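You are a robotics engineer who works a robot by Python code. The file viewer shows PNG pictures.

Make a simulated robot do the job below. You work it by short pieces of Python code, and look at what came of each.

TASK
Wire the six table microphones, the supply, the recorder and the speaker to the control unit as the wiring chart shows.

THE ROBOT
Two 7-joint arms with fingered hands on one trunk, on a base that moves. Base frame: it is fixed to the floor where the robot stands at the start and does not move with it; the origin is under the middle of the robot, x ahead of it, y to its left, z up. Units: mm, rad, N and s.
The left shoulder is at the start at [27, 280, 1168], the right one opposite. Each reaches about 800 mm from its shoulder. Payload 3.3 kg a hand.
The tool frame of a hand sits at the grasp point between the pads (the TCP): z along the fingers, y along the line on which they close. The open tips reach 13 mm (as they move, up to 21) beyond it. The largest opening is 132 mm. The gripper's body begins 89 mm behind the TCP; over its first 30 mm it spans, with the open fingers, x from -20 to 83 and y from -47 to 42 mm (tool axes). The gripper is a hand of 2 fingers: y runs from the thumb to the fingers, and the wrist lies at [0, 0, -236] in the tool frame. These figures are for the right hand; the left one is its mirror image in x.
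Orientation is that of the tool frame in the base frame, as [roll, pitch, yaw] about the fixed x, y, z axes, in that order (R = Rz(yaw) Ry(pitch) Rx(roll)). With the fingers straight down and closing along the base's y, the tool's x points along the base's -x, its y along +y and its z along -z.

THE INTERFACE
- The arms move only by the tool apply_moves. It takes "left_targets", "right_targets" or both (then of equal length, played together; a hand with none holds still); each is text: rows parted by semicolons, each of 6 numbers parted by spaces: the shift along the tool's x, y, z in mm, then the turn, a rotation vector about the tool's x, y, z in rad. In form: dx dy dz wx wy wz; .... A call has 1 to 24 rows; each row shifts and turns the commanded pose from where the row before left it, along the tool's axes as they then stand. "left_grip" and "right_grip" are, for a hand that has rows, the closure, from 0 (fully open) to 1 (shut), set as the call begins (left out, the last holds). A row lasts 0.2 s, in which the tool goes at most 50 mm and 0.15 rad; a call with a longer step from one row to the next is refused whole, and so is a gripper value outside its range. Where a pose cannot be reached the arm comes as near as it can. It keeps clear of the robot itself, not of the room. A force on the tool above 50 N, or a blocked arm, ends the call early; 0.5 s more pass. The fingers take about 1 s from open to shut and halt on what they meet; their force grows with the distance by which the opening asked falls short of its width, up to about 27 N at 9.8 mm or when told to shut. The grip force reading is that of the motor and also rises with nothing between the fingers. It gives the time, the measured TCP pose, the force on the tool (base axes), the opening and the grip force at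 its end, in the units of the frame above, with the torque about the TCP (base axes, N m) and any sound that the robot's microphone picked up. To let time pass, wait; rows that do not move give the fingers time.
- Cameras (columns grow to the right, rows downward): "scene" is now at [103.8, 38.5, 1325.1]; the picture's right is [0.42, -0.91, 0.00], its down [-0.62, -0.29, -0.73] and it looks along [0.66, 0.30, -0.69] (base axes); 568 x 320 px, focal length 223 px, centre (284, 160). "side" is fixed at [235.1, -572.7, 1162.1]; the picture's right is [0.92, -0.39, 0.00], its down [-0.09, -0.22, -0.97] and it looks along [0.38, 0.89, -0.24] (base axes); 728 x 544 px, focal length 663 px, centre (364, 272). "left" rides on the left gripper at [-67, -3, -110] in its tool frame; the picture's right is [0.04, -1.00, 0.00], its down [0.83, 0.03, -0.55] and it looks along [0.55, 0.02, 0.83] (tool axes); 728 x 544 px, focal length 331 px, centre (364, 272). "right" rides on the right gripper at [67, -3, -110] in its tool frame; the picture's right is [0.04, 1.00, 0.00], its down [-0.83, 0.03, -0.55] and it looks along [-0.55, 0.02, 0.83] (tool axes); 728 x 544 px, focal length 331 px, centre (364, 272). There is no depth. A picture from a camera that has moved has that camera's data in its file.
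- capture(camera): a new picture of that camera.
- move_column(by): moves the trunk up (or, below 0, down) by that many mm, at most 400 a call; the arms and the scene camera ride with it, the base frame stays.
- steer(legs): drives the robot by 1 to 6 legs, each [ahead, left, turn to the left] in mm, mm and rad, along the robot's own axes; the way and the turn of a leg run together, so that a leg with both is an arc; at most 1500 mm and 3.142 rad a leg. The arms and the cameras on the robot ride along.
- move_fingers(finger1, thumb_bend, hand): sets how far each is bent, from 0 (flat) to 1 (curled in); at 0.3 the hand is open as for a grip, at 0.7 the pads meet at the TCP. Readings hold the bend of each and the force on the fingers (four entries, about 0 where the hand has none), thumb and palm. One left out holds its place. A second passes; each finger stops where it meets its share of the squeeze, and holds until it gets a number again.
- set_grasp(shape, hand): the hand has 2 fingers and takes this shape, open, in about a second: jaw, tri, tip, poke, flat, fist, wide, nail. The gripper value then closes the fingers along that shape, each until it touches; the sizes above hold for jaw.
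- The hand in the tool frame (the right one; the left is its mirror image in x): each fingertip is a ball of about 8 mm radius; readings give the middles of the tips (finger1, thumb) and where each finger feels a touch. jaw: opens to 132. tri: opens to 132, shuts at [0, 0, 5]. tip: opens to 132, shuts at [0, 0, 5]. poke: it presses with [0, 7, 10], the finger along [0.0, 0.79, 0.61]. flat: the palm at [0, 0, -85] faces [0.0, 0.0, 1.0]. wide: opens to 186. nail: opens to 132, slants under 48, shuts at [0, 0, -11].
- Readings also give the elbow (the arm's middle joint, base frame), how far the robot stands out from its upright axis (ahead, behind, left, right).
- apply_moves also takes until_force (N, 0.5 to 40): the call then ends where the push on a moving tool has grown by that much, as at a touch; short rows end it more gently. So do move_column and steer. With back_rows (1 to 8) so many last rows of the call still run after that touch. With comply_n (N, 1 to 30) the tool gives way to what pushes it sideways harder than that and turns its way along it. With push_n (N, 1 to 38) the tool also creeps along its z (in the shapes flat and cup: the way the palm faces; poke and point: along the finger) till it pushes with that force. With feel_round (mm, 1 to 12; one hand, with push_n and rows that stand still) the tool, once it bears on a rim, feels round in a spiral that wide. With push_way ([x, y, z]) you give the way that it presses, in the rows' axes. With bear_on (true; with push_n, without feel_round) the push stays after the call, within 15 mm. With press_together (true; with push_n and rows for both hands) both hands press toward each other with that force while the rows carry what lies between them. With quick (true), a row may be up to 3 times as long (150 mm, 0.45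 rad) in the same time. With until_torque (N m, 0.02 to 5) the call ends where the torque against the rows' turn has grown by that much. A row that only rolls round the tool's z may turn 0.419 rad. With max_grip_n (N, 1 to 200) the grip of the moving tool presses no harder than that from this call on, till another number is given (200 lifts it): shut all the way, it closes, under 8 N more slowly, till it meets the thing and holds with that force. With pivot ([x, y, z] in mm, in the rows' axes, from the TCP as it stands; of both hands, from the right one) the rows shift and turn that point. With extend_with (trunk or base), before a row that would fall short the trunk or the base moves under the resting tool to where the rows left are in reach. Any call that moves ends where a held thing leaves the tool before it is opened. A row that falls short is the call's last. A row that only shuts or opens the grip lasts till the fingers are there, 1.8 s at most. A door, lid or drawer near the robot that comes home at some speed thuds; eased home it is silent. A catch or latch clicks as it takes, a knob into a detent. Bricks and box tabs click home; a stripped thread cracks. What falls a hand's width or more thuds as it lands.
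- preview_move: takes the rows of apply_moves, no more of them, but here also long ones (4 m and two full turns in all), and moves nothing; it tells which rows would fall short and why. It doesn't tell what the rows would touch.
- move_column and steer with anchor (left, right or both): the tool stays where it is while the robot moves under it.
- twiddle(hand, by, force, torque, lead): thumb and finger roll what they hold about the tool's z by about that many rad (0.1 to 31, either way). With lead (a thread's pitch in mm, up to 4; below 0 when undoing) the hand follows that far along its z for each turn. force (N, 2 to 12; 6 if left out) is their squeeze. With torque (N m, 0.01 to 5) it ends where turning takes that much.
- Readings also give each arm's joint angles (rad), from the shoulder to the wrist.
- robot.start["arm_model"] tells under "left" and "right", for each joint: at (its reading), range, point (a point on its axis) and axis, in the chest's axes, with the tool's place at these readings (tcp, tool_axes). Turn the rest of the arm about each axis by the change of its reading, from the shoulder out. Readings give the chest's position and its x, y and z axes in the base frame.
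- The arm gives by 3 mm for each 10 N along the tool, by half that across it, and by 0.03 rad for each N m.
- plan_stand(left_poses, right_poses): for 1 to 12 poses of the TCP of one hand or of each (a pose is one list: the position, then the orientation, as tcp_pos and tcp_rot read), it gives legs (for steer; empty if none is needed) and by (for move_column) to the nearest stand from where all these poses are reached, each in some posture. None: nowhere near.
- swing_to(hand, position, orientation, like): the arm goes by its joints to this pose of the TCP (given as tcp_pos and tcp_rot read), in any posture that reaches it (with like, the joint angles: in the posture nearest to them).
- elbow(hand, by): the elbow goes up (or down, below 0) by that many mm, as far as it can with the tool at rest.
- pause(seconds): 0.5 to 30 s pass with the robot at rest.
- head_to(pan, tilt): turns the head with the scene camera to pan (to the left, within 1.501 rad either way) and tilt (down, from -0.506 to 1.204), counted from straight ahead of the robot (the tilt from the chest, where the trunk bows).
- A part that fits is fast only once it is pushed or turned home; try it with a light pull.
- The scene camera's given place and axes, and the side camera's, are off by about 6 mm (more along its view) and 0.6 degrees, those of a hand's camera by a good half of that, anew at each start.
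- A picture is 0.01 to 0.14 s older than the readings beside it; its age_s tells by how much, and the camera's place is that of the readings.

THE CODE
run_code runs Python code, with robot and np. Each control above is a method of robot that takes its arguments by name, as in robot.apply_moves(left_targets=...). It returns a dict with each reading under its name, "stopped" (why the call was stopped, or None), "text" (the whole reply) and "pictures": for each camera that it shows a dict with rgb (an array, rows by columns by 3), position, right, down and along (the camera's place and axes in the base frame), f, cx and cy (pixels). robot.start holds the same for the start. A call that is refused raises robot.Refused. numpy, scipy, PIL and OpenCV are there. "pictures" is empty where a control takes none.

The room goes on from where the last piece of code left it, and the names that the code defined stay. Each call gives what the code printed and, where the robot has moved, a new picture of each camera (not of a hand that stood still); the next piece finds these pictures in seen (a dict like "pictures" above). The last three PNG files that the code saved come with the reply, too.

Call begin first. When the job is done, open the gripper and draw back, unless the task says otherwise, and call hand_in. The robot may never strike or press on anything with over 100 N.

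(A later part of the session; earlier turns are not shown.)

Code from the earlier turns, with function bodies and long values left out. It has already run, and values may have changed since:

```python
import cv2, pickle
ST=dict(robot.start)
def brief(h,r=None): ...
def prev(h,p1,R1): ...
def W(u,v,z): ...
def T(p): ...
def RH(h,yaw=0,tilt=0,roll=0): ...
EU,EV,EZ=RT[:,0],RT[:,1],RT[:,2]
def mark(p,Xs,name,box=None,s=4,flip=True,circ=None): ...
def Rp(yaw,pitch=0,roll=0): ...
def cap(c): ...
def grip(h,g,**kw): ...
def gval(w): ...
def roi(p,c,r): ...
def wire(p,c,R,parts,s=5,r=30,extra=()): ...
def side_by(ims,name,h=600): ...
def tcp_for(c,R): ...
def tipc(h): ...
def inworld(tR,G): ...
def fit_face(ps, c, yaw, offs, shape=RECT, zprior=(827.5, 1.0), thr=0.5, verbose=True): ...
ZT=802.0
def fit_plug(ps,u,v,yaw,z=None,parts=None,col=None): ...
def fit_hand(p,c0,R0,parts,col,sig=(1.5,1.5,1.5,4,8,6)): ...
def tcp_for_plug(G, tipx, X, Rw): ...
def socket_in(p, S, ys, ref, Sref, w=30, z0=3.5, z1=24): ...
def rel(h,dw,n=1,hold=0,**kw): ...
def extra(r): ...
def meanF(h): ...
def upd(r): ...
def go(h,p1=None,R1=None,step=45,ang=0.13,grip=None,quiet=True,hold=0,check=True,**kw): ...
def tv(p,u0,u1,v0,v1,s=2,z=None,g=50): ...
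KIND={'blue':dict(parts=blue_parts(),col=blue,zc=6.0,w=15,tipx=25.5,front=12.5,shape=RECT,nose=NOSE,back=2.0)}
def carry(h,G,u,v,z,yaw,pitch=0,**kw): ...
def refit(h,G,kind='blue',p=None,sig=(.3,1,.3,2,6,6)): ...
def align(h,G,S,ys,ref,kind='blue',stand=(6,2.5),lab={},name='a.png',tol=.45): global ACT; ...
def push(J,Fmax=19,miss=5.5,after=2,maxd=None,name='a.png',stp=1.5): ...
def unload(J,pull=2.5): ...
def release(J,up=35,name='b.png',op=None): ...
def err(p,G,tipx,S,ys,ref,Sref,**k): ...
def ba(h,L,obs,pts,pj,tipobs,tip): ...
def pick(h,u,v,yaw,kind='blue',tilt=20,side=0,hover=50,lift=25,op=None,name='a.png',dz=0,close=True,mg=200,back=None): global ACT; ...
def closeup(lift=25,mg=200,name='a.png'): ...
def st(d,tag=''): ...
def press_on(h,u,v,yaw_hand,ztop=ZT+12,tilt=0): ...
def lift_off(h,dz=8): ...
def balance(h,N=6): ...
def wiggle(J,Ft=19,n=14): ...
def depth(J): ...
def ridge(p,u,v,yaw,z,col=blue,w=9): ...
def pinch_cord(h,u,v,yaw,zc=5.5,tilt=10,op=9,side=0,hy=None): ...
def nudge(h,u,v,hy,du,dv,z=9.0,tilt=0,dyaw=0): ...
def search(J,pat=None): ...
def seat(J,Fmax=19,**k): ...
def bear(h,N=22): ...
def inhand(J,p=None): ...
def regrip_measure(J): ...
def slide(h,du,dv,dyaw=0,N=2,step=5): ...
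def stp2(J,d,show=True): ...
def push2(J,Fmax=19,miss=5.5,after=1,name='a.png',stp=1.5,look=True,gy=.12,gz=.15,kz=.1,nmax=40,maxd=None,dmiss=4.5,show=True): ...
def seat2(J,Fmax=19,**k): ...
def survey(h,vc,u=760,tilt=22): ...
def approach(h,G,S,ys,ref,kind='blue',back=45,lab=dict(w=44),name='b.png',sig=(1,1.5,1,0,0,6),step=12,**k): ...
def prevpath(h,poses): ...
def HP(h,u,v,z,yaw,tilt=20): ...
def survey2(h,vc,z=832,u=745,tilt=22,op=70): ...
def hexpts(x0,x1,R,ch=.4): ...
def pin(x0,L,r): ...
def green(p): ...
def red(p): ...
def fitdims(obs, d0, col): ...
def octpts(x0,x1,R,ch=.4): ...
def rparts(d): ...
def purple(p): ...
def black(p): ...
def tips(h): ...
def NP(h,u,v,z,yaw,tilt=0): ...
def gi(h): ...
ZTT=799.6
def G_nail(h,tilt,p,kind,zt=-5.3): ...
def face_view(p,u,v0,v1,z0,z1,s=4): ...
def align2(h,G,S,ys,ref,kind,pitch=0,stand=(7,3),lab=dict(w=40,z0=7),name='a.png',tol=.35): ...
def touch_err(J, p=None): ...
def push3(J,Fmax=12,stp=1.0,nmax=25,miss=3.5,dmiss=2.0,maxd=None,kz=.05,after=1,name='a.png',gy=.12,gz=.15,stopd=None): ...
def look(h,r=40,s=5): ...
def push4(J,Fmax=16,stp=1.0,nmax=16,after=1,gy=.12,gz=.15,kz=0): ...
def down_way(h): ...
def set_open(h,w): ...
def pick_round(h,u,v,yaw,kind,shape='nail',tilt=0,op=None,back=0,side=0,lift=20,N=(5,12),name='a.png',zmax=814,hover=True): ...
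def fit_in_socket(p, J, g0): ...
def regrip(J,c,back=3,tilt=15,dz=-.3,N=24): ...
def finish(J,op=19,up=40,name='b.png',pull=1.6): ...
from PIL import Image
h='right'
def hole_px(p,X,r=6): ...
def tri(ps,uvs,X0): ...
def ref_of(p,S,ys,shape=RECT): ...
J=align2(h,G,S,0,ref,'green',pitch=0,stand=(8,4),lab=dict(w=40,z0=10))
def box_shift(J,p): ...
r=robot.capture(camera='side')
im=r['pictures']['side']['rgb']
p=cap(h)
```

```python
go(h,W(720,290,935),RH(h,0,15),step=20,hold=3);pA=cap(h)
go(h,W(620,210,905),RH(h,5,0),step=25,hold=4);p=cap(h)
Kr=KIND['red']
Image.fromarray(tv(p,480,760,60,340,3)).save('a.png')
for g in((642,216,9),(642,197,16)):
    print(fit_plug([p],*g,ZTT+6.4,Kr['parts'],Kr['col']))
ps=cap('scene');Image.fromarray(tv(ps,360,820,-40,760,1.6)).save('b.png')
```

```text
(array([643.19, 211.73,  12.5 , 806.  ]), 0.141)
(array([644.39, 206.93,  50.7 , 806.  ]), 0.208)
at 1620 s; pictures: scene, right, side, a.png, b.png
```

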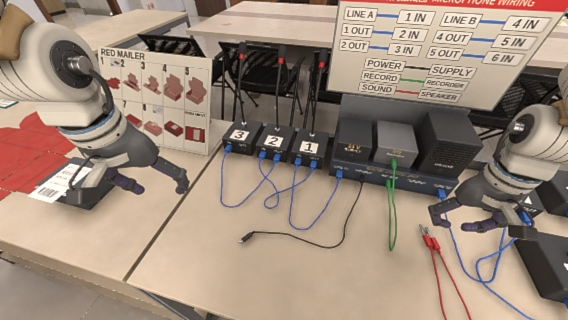

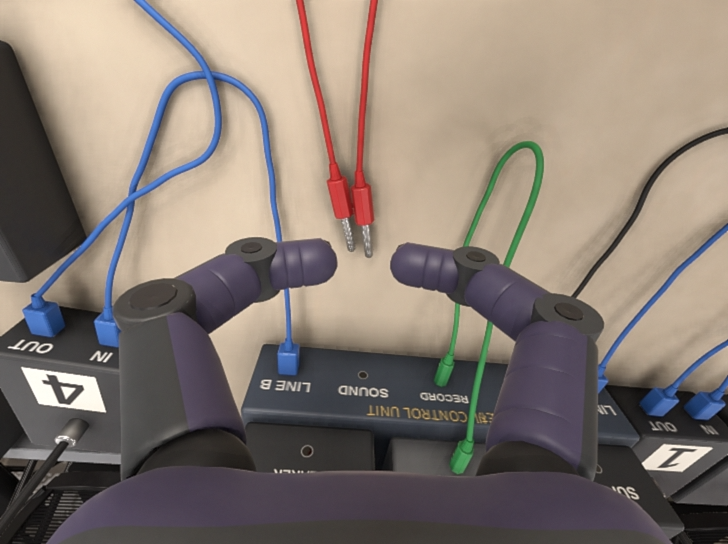

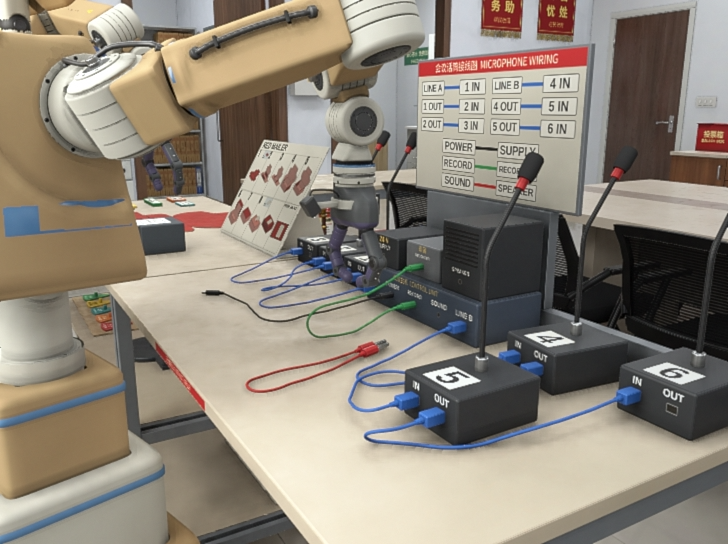

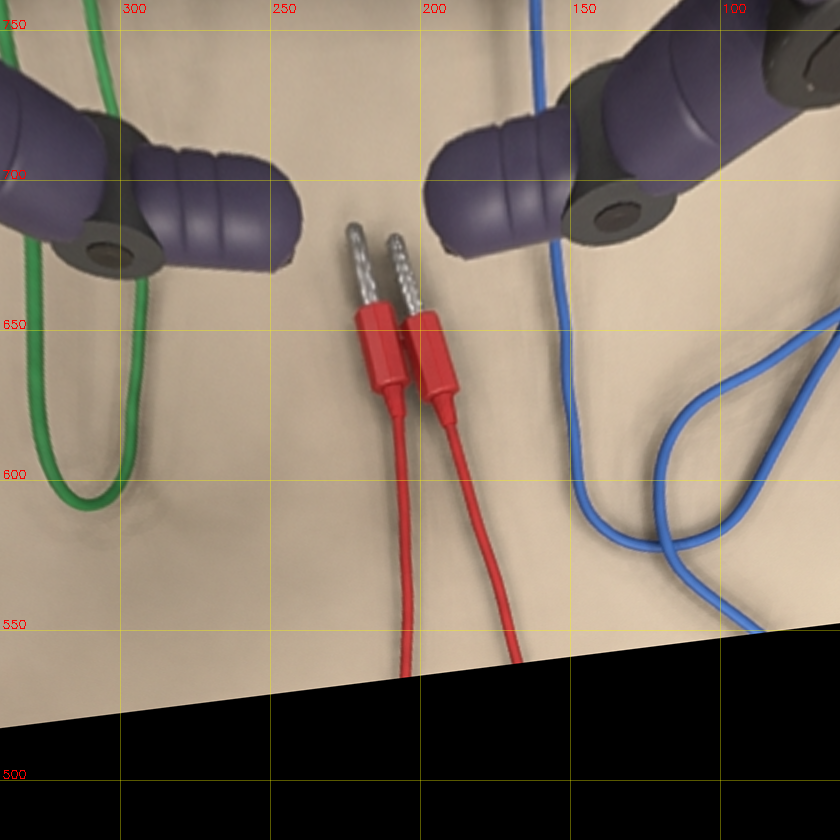

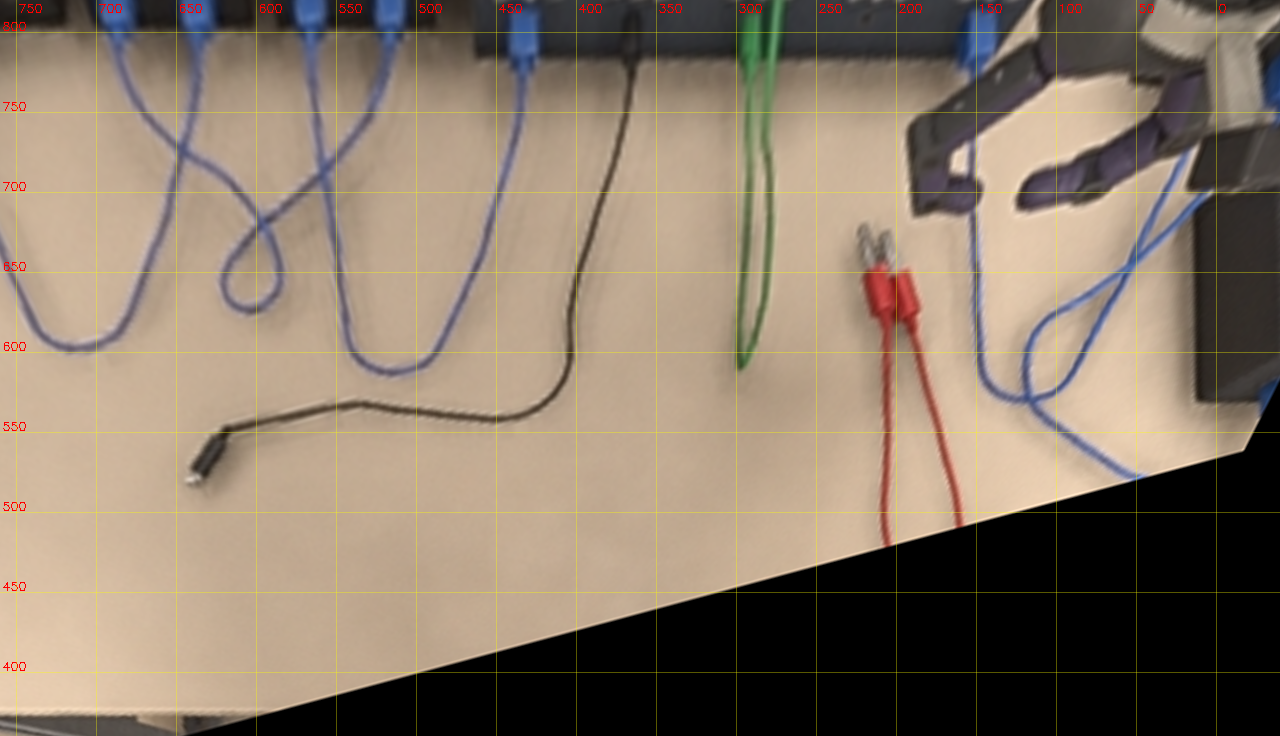

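```python
def pinch_cord2(h,u,v,yaw,col,zc=802,tilt=10,op=9,side=0,hy=None):
    R=RH(h,yaw if hy is None else hy,tilt)
    go(h,tcp_for(W(u,v,ZT+65),R),R,grip=gval(18),hold=4,step=25)
    x=ridge(cap(h),u,v,yaw,zc,col=col,w=6);print(x)
    go(h,tcp_for(W(x[0],x[1],ZT+24),R),R,hold=3,step=15,grip=gval(op+3))
    p=cap(h);x=ridge(p,*x,zc,col=col,w=5);print('cord',x)
    d=tcp_for(W(x[0],x[1],ZT+8)+Rp(x[2])[:,1]*side,R)-p['tcp'][0]
    grip(h,gval(op));rel(h,[d[0],d[1],0],1,2)
    r=rel(h,[0,0,d[2]-5],n=7,until_force=2);print('down',T(tipc(h)).round(1),bool(r['stopped']),ST.get(h+'_touch'))
    p1=cap(h);grip(h,1.0,max_grip_n=8);upd(robot.pause(seconds=.5));brief(h);print(ST[h+'_finger forces'])
    p2=cap(h);side_by([mark(q,[],None,roi(q,tipc(h),45),5) for q in(p1,p2)],'a.png',650)
upd(robot.set_grasp(shape='jaw',hand=h))
pinch_cord2(h,580,205,2,Kr['col'],zc=803)
```

```text
[580.  205.4   1.5]
cord [580.  205.7   1.5]
down [577.7 203.4 809.9] True [[5.0, 10.3, 13.2], [5.1, -14.9, 13.7]]
right t 1629.8 pos [547.1 276.2 816.4] rot [3.138, 0.177, -2.98] F [0.0, 0.5, 2.2] open 0.1 gf 7.8  
[0.1, 0.0, 0.1, 0.0, 0.0, 0.0]
at 1630 s; pictures: scene, right, side, a.png
```

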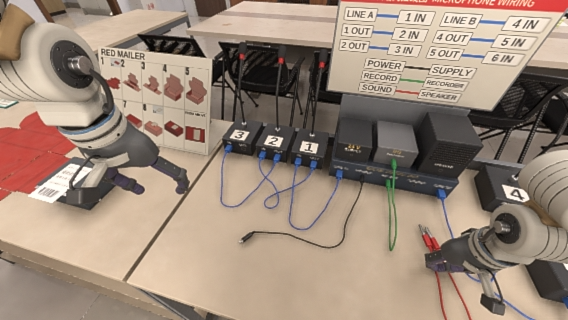

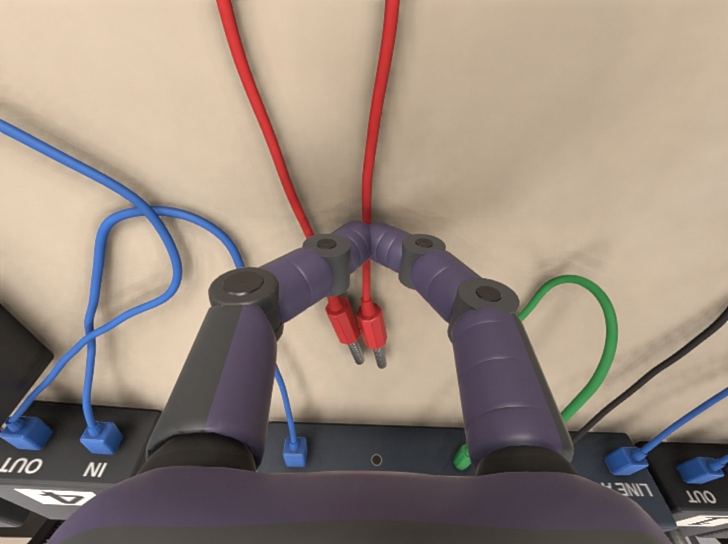

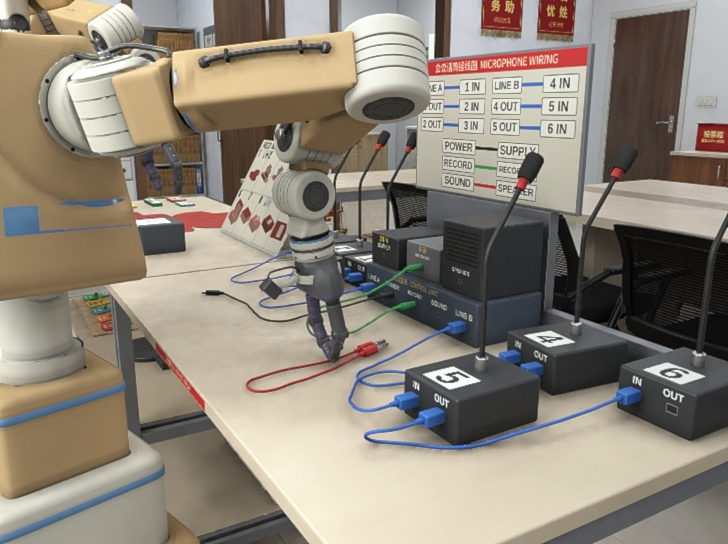

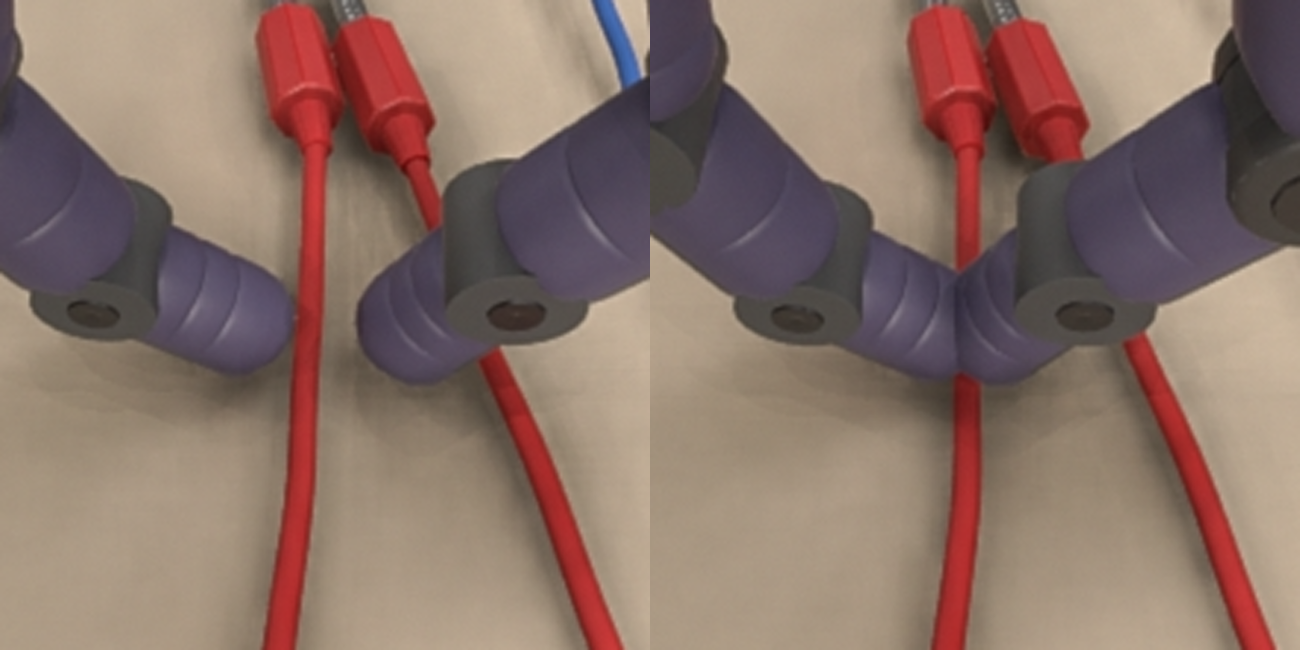

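```python
slide(h,-30,12,0,N=3);side_by([mark(cap(h),[],None,(200,60,530,440),2)],'a.png')
print(ST[h+'_touch'])
```

```text
[549.5 217.4 810.8] None [0.0, 0.0, 0.1, 0.1, 0.0, 0.1] [1.4 1.3 5.4]
Traceback (most recent call last):
  File "code190", line 2, in <module>
    print(ST[h+'_touch'])
          ~~^^^^^^^^^^^^
KeyError: 'right_touch'
at 1633 s; pictures: scene, right, side, a.png
```

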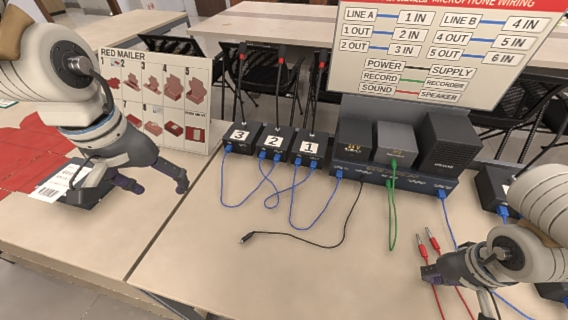

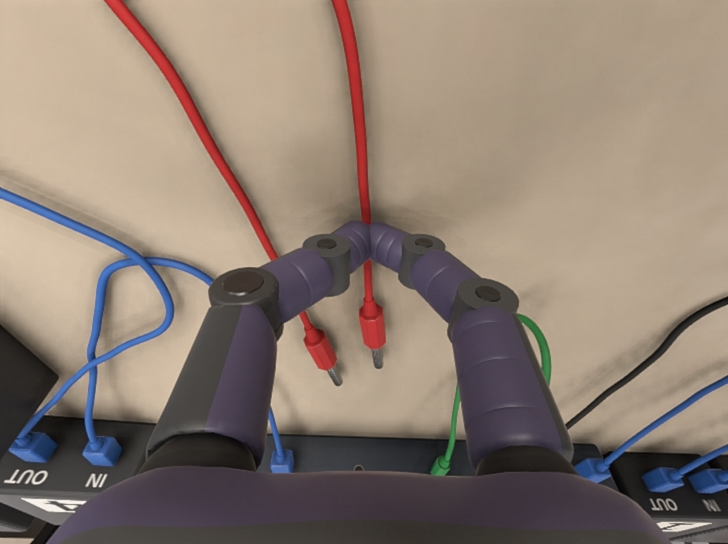

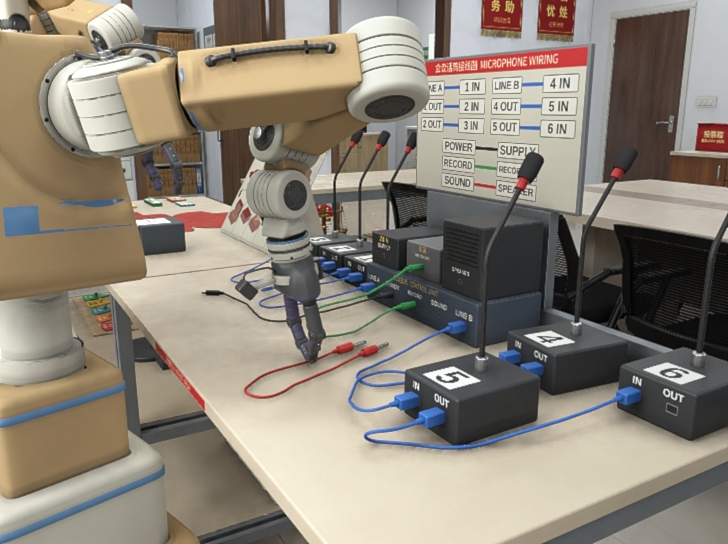

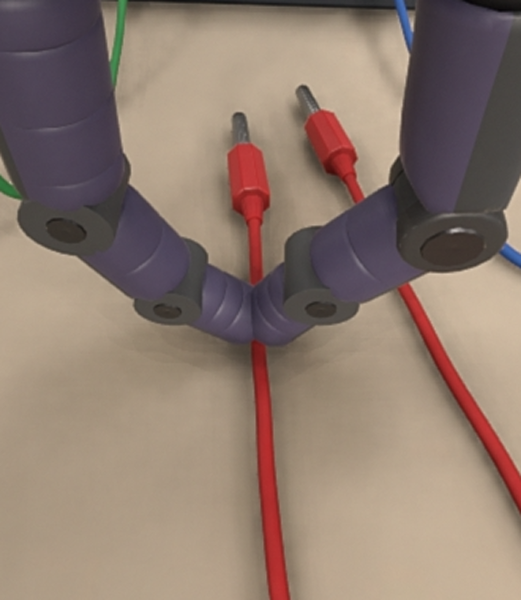

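```python
slide(h,-40,25,0,N=3)
grip(h,gval(10));lift_off(h,10);rel(h,[0,0,30],3,1)
go(h,W(600,215,905),RH(h,5,0),step=25,hold=4,grip=gval(60));p=cap(h)
Image.fromarray(tv(p,480,760,60,340,3)).save('a.png')
for g in((575,240,-5),(642,197,16)):
    print(fit_plug([p],*g,ZTT+6.4,Kr['parts'],Kr['col']))
```

```text
[549.  218.6 810.5] None [0.1, 0.0, 0.0, 0.0, 0.0, 0.0] [ 1.7 -2.   5.2]
(array([607.52, 256.86,  10.1 , 806.  ]), 0.023)
(array([636.89, 206.66,  16.5 , 806.  ]), 0.03)
at 1640 s; pictures: scene, right, side, a.png
```

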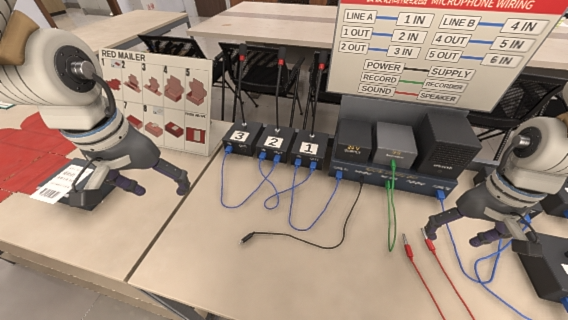

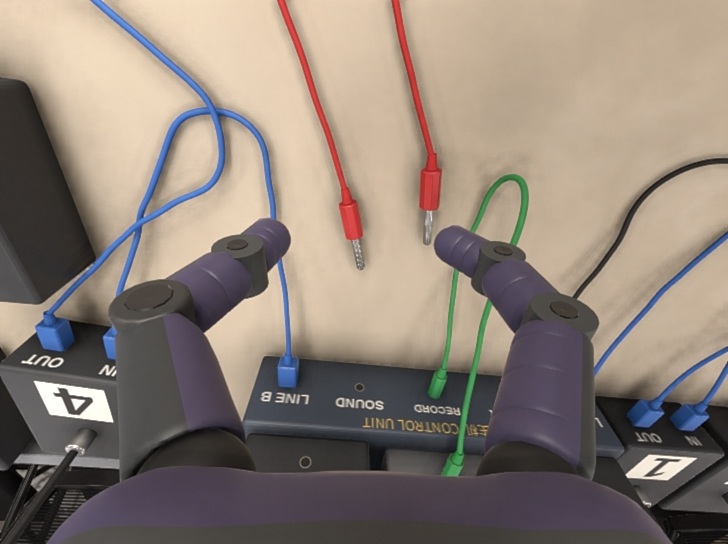

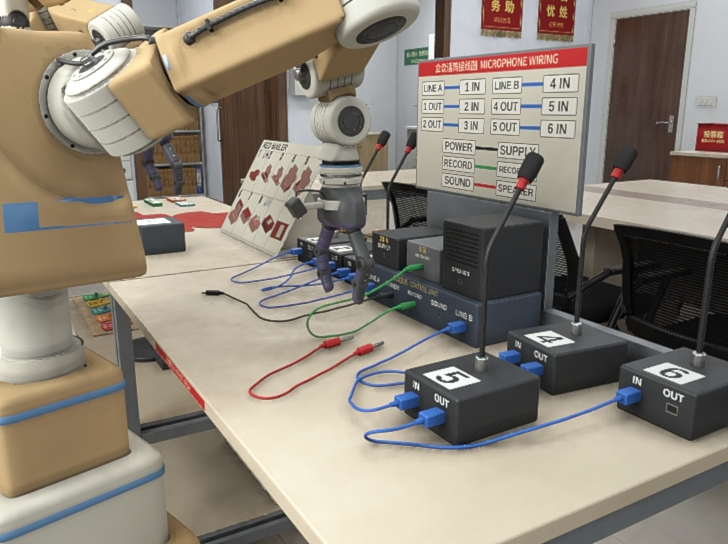

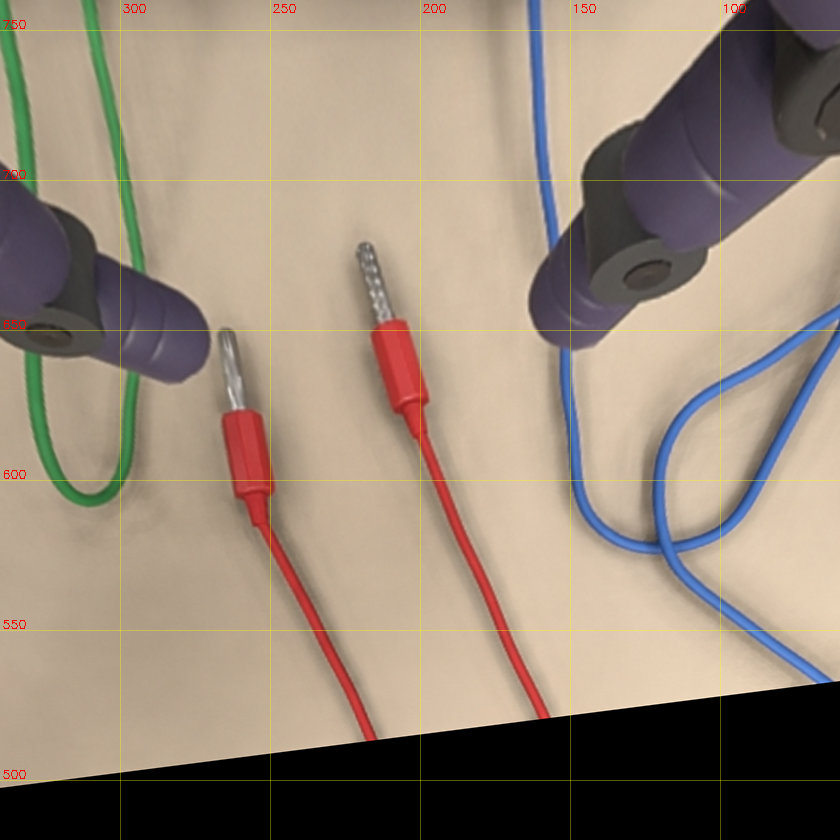

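```python
upd(robot.set_grasp(shape='nail',hand=h));set_open(h,22)
G=pick_round(h,636.9,206.7,16.5,'red',shape='nail',tilt=0,back=4,N=(5,12))
```

```text
fit1 [637.36 208.49  16.8  806.  ] 0.025
fit2 [637.17 207.57  16.9  806.  ] 0.029
down [631.8 207.1 807.4] fit3 [636.97 208.08  16.9  806.  ] 0.027 tips-plug [-5.2  0.5  1.4] [[-0.2, 15.3, -3.5], [0.9, -19.5, -2.7]]
tips [630.8 205.6 808.2] [[-0.3, 12.1, -11.7], [-0.2, -13.4, -12.6]] touch [[-0.1, 8.1, -9.1], [-1.2, -9.1, -10.4]] ff [5.1, 0.1, 0.0, 0.1, 3.7, 0.0] open 11.2 gf 5.2 F [-0.2 -0.1  2.7]
tips [630.7 204.6 826.5] [[-0.2, 12.0, -11.0], [-0.2, -12.6, -11.5]] touch [[0.2, 6.0, -10.8], [0.6, -7.0, -10.9]] ff [10.2, 0.0, 0.1, 0.1, 10.1, 0.0] open 8.8 gf 12.0 F [-0.1  0.1 -0.3]
held [-8.7 -1.1 -4.8] (array([ 8.7, -0.8,  0. ,  0. ,  0. ,  0.2]), 0.054)
at 1657 s; pictures: scene, right, side, a.png
```

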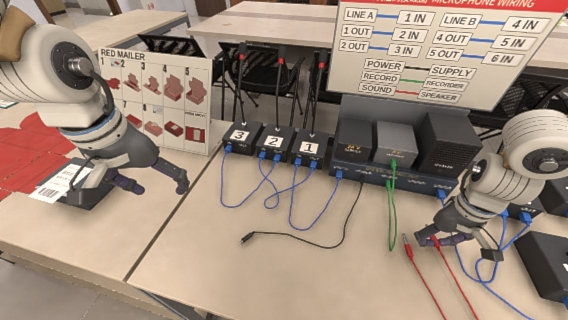

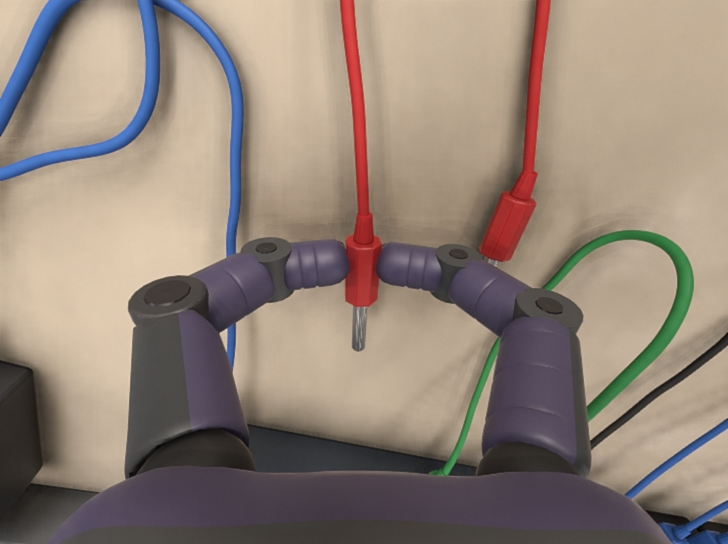

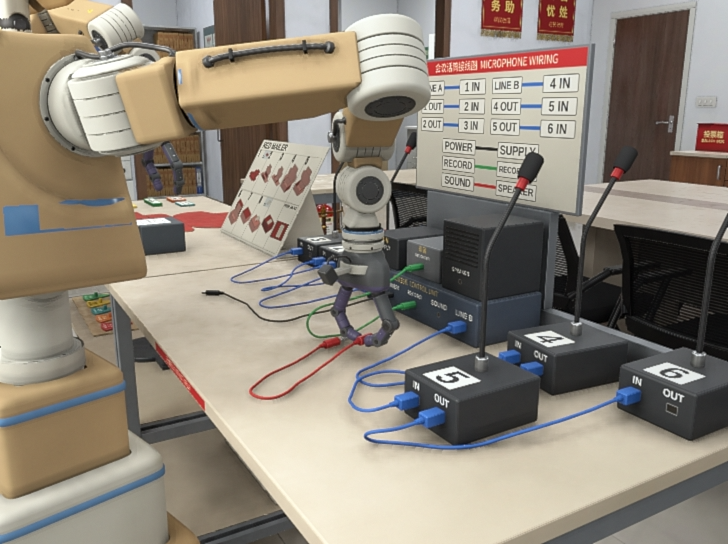

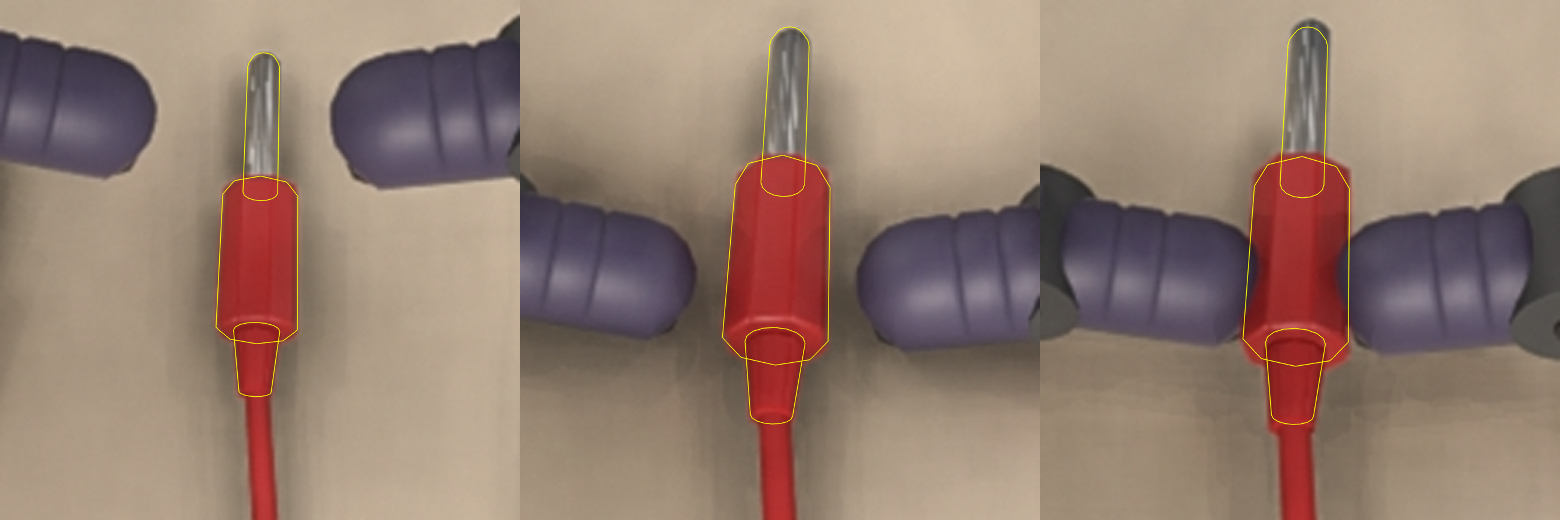

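```python
K=KIND['red']
p=cap(h)
G=G_nail(h,0,p,'red',zt=-10.4);print(G[0].round(1),G[2:])
G3=fit_hand(p,*inworld(p['tcp'],G),K['parts'],K['col'],sig=(3,1.5,1.0,0,10,6));print(G3[0].round(1),G3[2:])
ims=[wire(p,*inworld(p['tcp'],g),K['parts']+K['nose'],r=40) for g in(G,G3)]
side_by(ims,'a.png',700)
carry(h,G,670,222,850,0,0,step=15,ang=.08,hold=3)
p=cap(h);G=G_nail(h,0,p,'red',zt=-10.4);print(G[0].round(1),G[2:])
G3=fit_hand(p,*inworld(p['tcp'],G),K['parts'],K['col'],sig=(3,1.5,1.0,0,10,6));print(G3[0].round(1),G3[2:])
ps=cap('side');c,R=inworld(p['tcp'],G)
side_by([wire(p,c,R,K['parts']+K['nose'],r=40),wire(ps,c,R,K['parts']+K['nose'],r=60,s=10)[::-1,::-1]],'b.png',700)
```

```text
[ -4.7  -1.3 -10.4] (array([ 4.7, -1. ,  0. ,  0. ,  0. ,  0.2]), 0.023)
[-5.5 -1.2 -9. ] (array([ 0.8,  0. , -1.4,  0. , -5. , -0.1]), 0.022)
[ -4.8  -1.3 -10.4] (array([ 4.8, -1. ,  0. ,  0. ,  0. ,  0.2]), 0.028)
[-6.2 -1.3 -8.2] (array([ 1.4,  0.1, -2.2,  0. , -4.1, -0.1]), 0.025)
at 1659 s; pictures: scene, right, side, a.png, b.png
```

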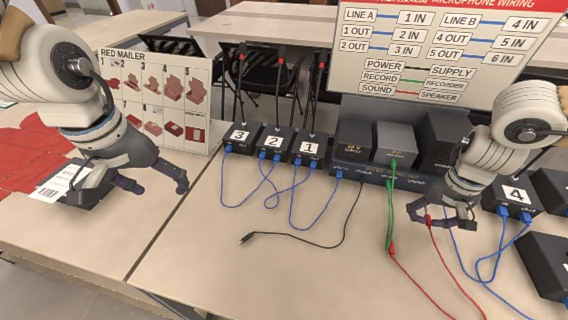

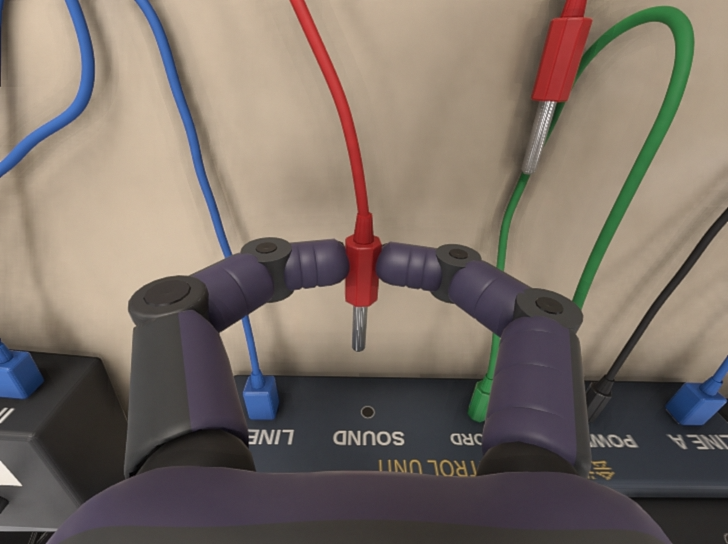

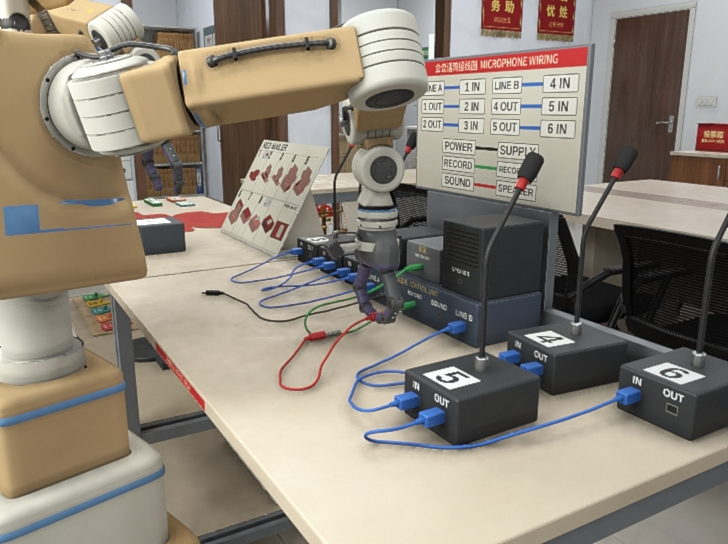

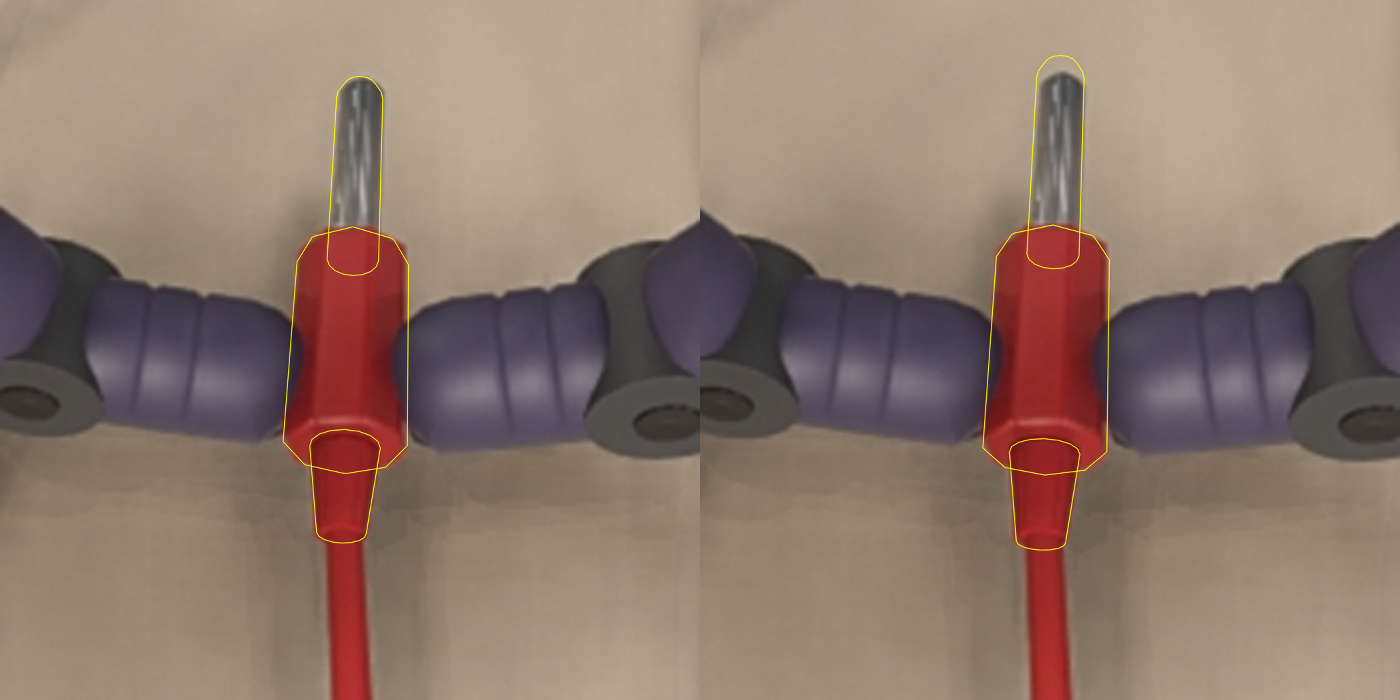

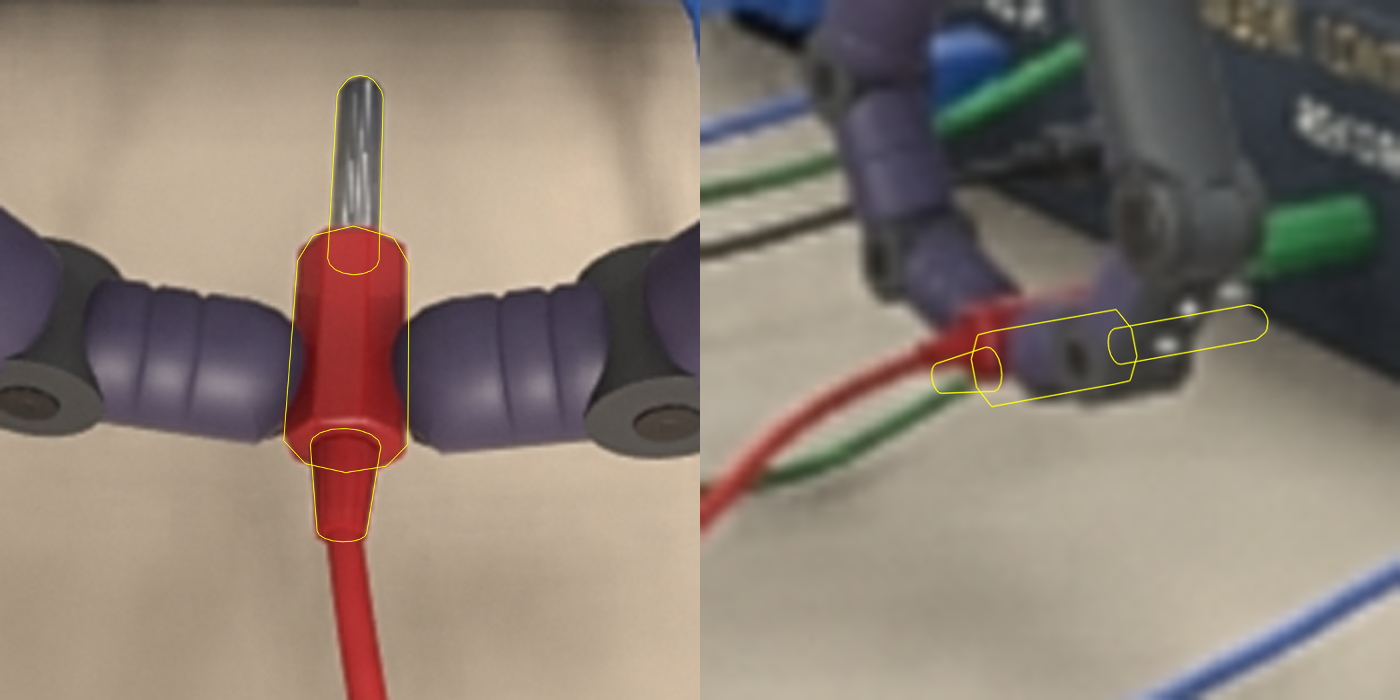

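```python
p0_=p
carry(h,G,715,231,831,0,0,step=10,hold=4);ref=cap(h)
S,ys,d=fit_face([p0_,ref],W(791.3,231,829.3),0,[0],shape=K['shape'],zprior=(829.3,.4))
print(prev(h,*tcp_for_plug(G,K['tipx'],S+EU*15,Rp(0)))[:100])
G=G_nail(h,0,ref,'red',zt=-10.4);print(G[0].round(1),G[2:])
S=W(791.3,T(S)[1],829.3)
J=align2(h,G,S,0,ref,'red',pitch=0,stand=(8,4))
```

```text
face [790.  231.9 829.3  -0. ] n [0.83, 0.91] chi 0.51 last d [-0.   0.9  0. ]
every row is in reach
right fingertips at the last pose, as now bent (base frame): [[720.0, 338.0, 8
[ -4.8  -1.3 -10.4] (array([ 4.8, -1. ,  0. ,  0. ,  0. ,  0.3]), 0.026)
align [-6.4 -0.3  0.5] 0.99
align [-8.7  0.3  0.4] 0.99
align [-8.7  0.2  0.4] 0.99
align [-7.1 -0.3 -1.5] 0.98
align [-8.2 -0.2 -0.7] 0.98
align [-8.2 -0.2 -0.7] 0.98
align [-5.3  0.  -0.4] 0.98
align [-3.8  0.   1. ] 0.98
align [-4.1 -0.5  0.1] 0.98
align [-4.  -0.5  0.1] 0.98
at 1669 s; pictures: scene, right, side, a.png
```

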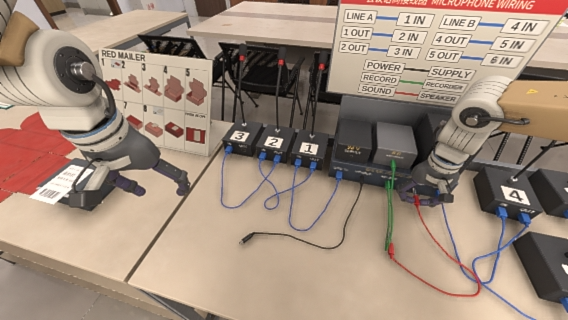

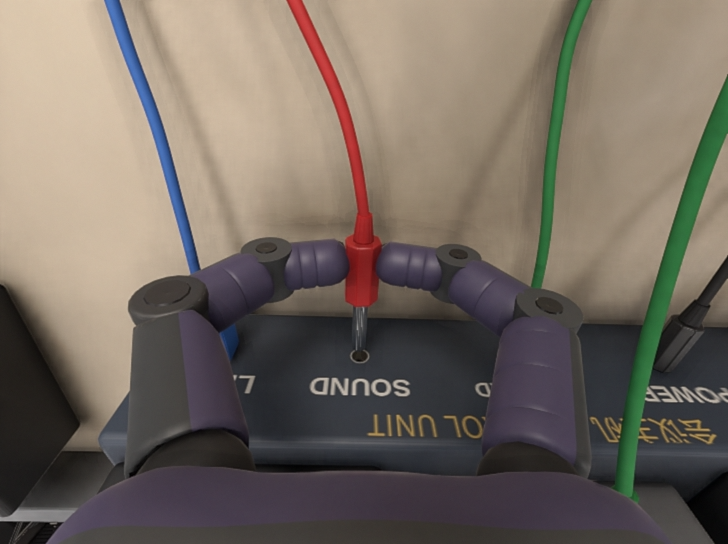

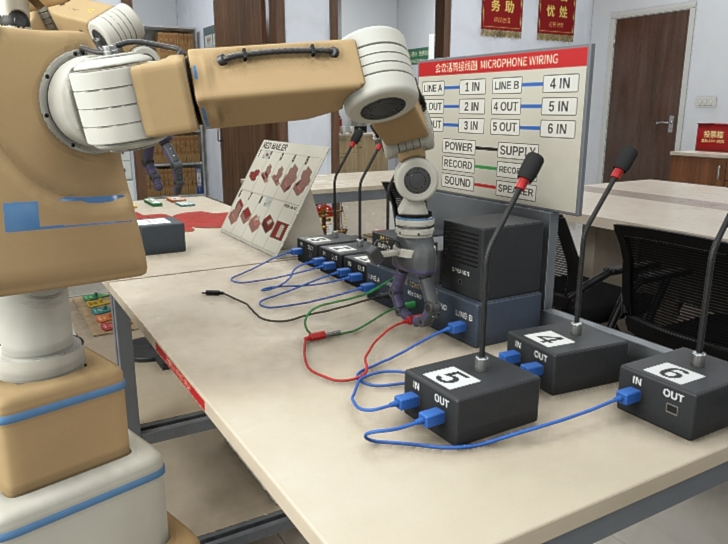

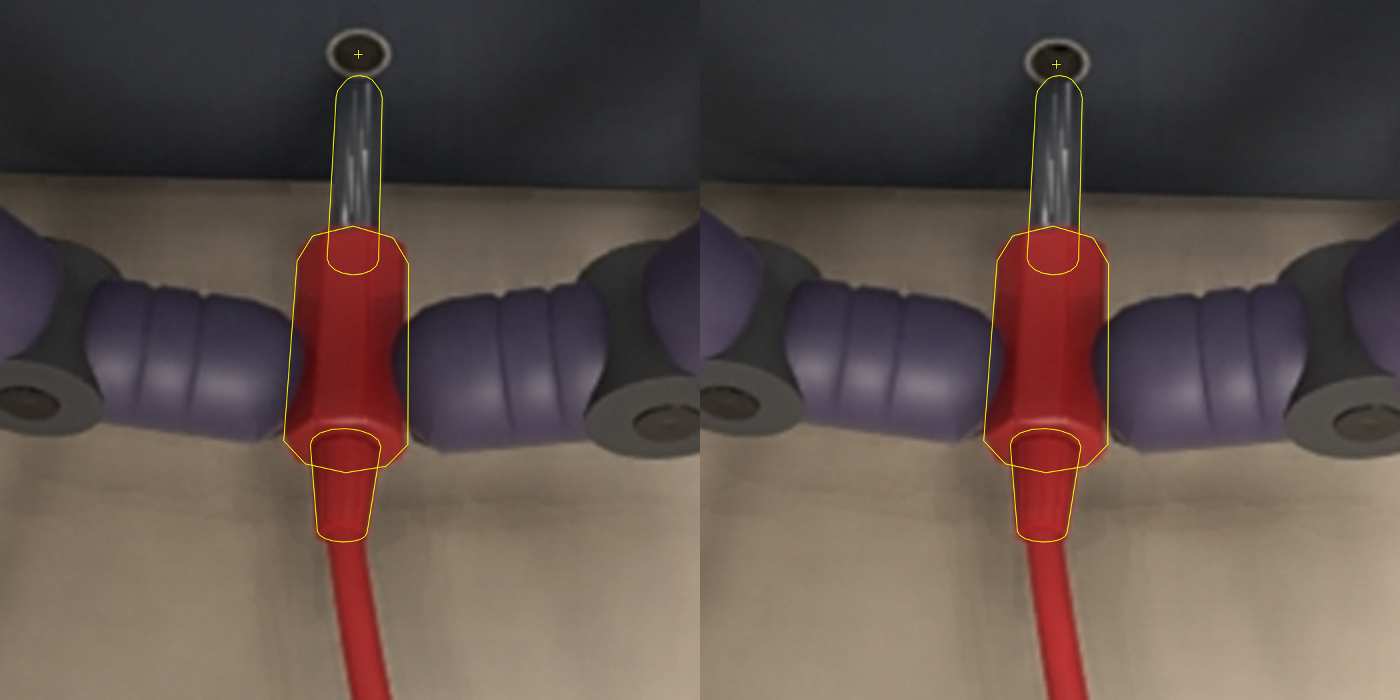

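```python
rel(h,EV*.3,1,2)
push3(J,Fmax=4,miss=1.8,dmiss=3,stopd=11,nmax=20)
```

```text
[-3.3  0.5  1.8] F [ 0.2  0.  -0. ] e [-3.3  1.1  1.4] if touching [-0.   1.1 -1.7] 0.99 op 8.8
[-2.  -0.2  0.6] F [-0.1  0.1 -0.2] e [-2.9  0.5  1.3] if touching [ 0.   0.5 -1.4] 0.99 op 8.8
[-2.  -0.2  0.6] F [ 0.2 -0.1 -0.4] e [-2.8  0.5  1.2] if touching [ 0.   0.5 -1.3] 0.99 op 8.8
[ 0.  -0.7  1.3] F [-0.1  0.  -0.4] e [-0.1  0.7  1.3] if touching [0.  0.7 1.2] 0.99 op 8.8
[-0.4  1.2  0.1] F [-0.   0.  -0.3] e [0.8 0.5 0.2] if touching [0.  0.4 1. ] 0.99 op 8.8
[ 0.9 -0.1  0.1] F [-0.4  0.1 -0.4] e [ 2.2  0.5 -0.3] if touching [-0.   0.5  1.7] 0.98 op 8.8
[ 3.1 -1.1  0.3] F [-0.3 -0.2  0.3] e [ 3.4 -0.1  0.1] if touching [ 0.  -0.2  3.4] 0.98 op 8.8
[ 3.9 -1.3 -1.1] F [ 0.4  0.3 -0.1] e [ 5.3 -0.8 -0.5] if touching [ 0.  -1.   4.7] 0.95 op 8.8
[ 4.3 -0.8  2.1] F [0.2 0.3 0. ] e [ 6.6  0.1 -0.3] if touching [-0.  -0.1  6.3] 0.94 op 8.8
[ 6.1 -0.4  0.6] F [0.2 0.1 0.3] e [ 6.5 -0.1 -0.5] if touching [ 0.  -0.2  5.9] 0.98 op 8.8
[ 6.6 -0.6  1. ] F [ 0.1 -0.1 -0.4] e [ 6.9 -0.3 -0.1] if touching [ 0.  -0.5  6.8] 0.99 op 8.8
[ 8.3 -0.5 -1.3] F [-0.   0.2 -0.2] e [ 8.9  0.2 -1.5] if touching [0.  0.1 7.5] 0.97 op 8.8
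[ 9.  -0.3  0. ] F [-0.2 -0.   0.1] e [ 9.4  0.2 -0.3] if touching [-0.   0.1  9.4] 0.99 op 8.8
[10.4 -1.5  0.2] F [-1.2  0.1  0.2] e [10.8 -0.3 -0.9] if touching [ 0.  -0.5 10.3] 0.98 op 8.8
[10.7 -1.7  0.7] F [-0.9  0.3 -0.1] e [11.1 -0.4 -0.5] if touching [ 0.  -0.7 11.1] 0.98 op 8.8
[11.5 -1.2 -0.3] F [-2.7  0.2  0.4] e [11.7 -0.2 -0.6] if touching [ 0.  -0.5 11.6] 0.97 op 8.8
end: stopd snap False
at 1684 s; pictures: scene, right, side, a.png
```

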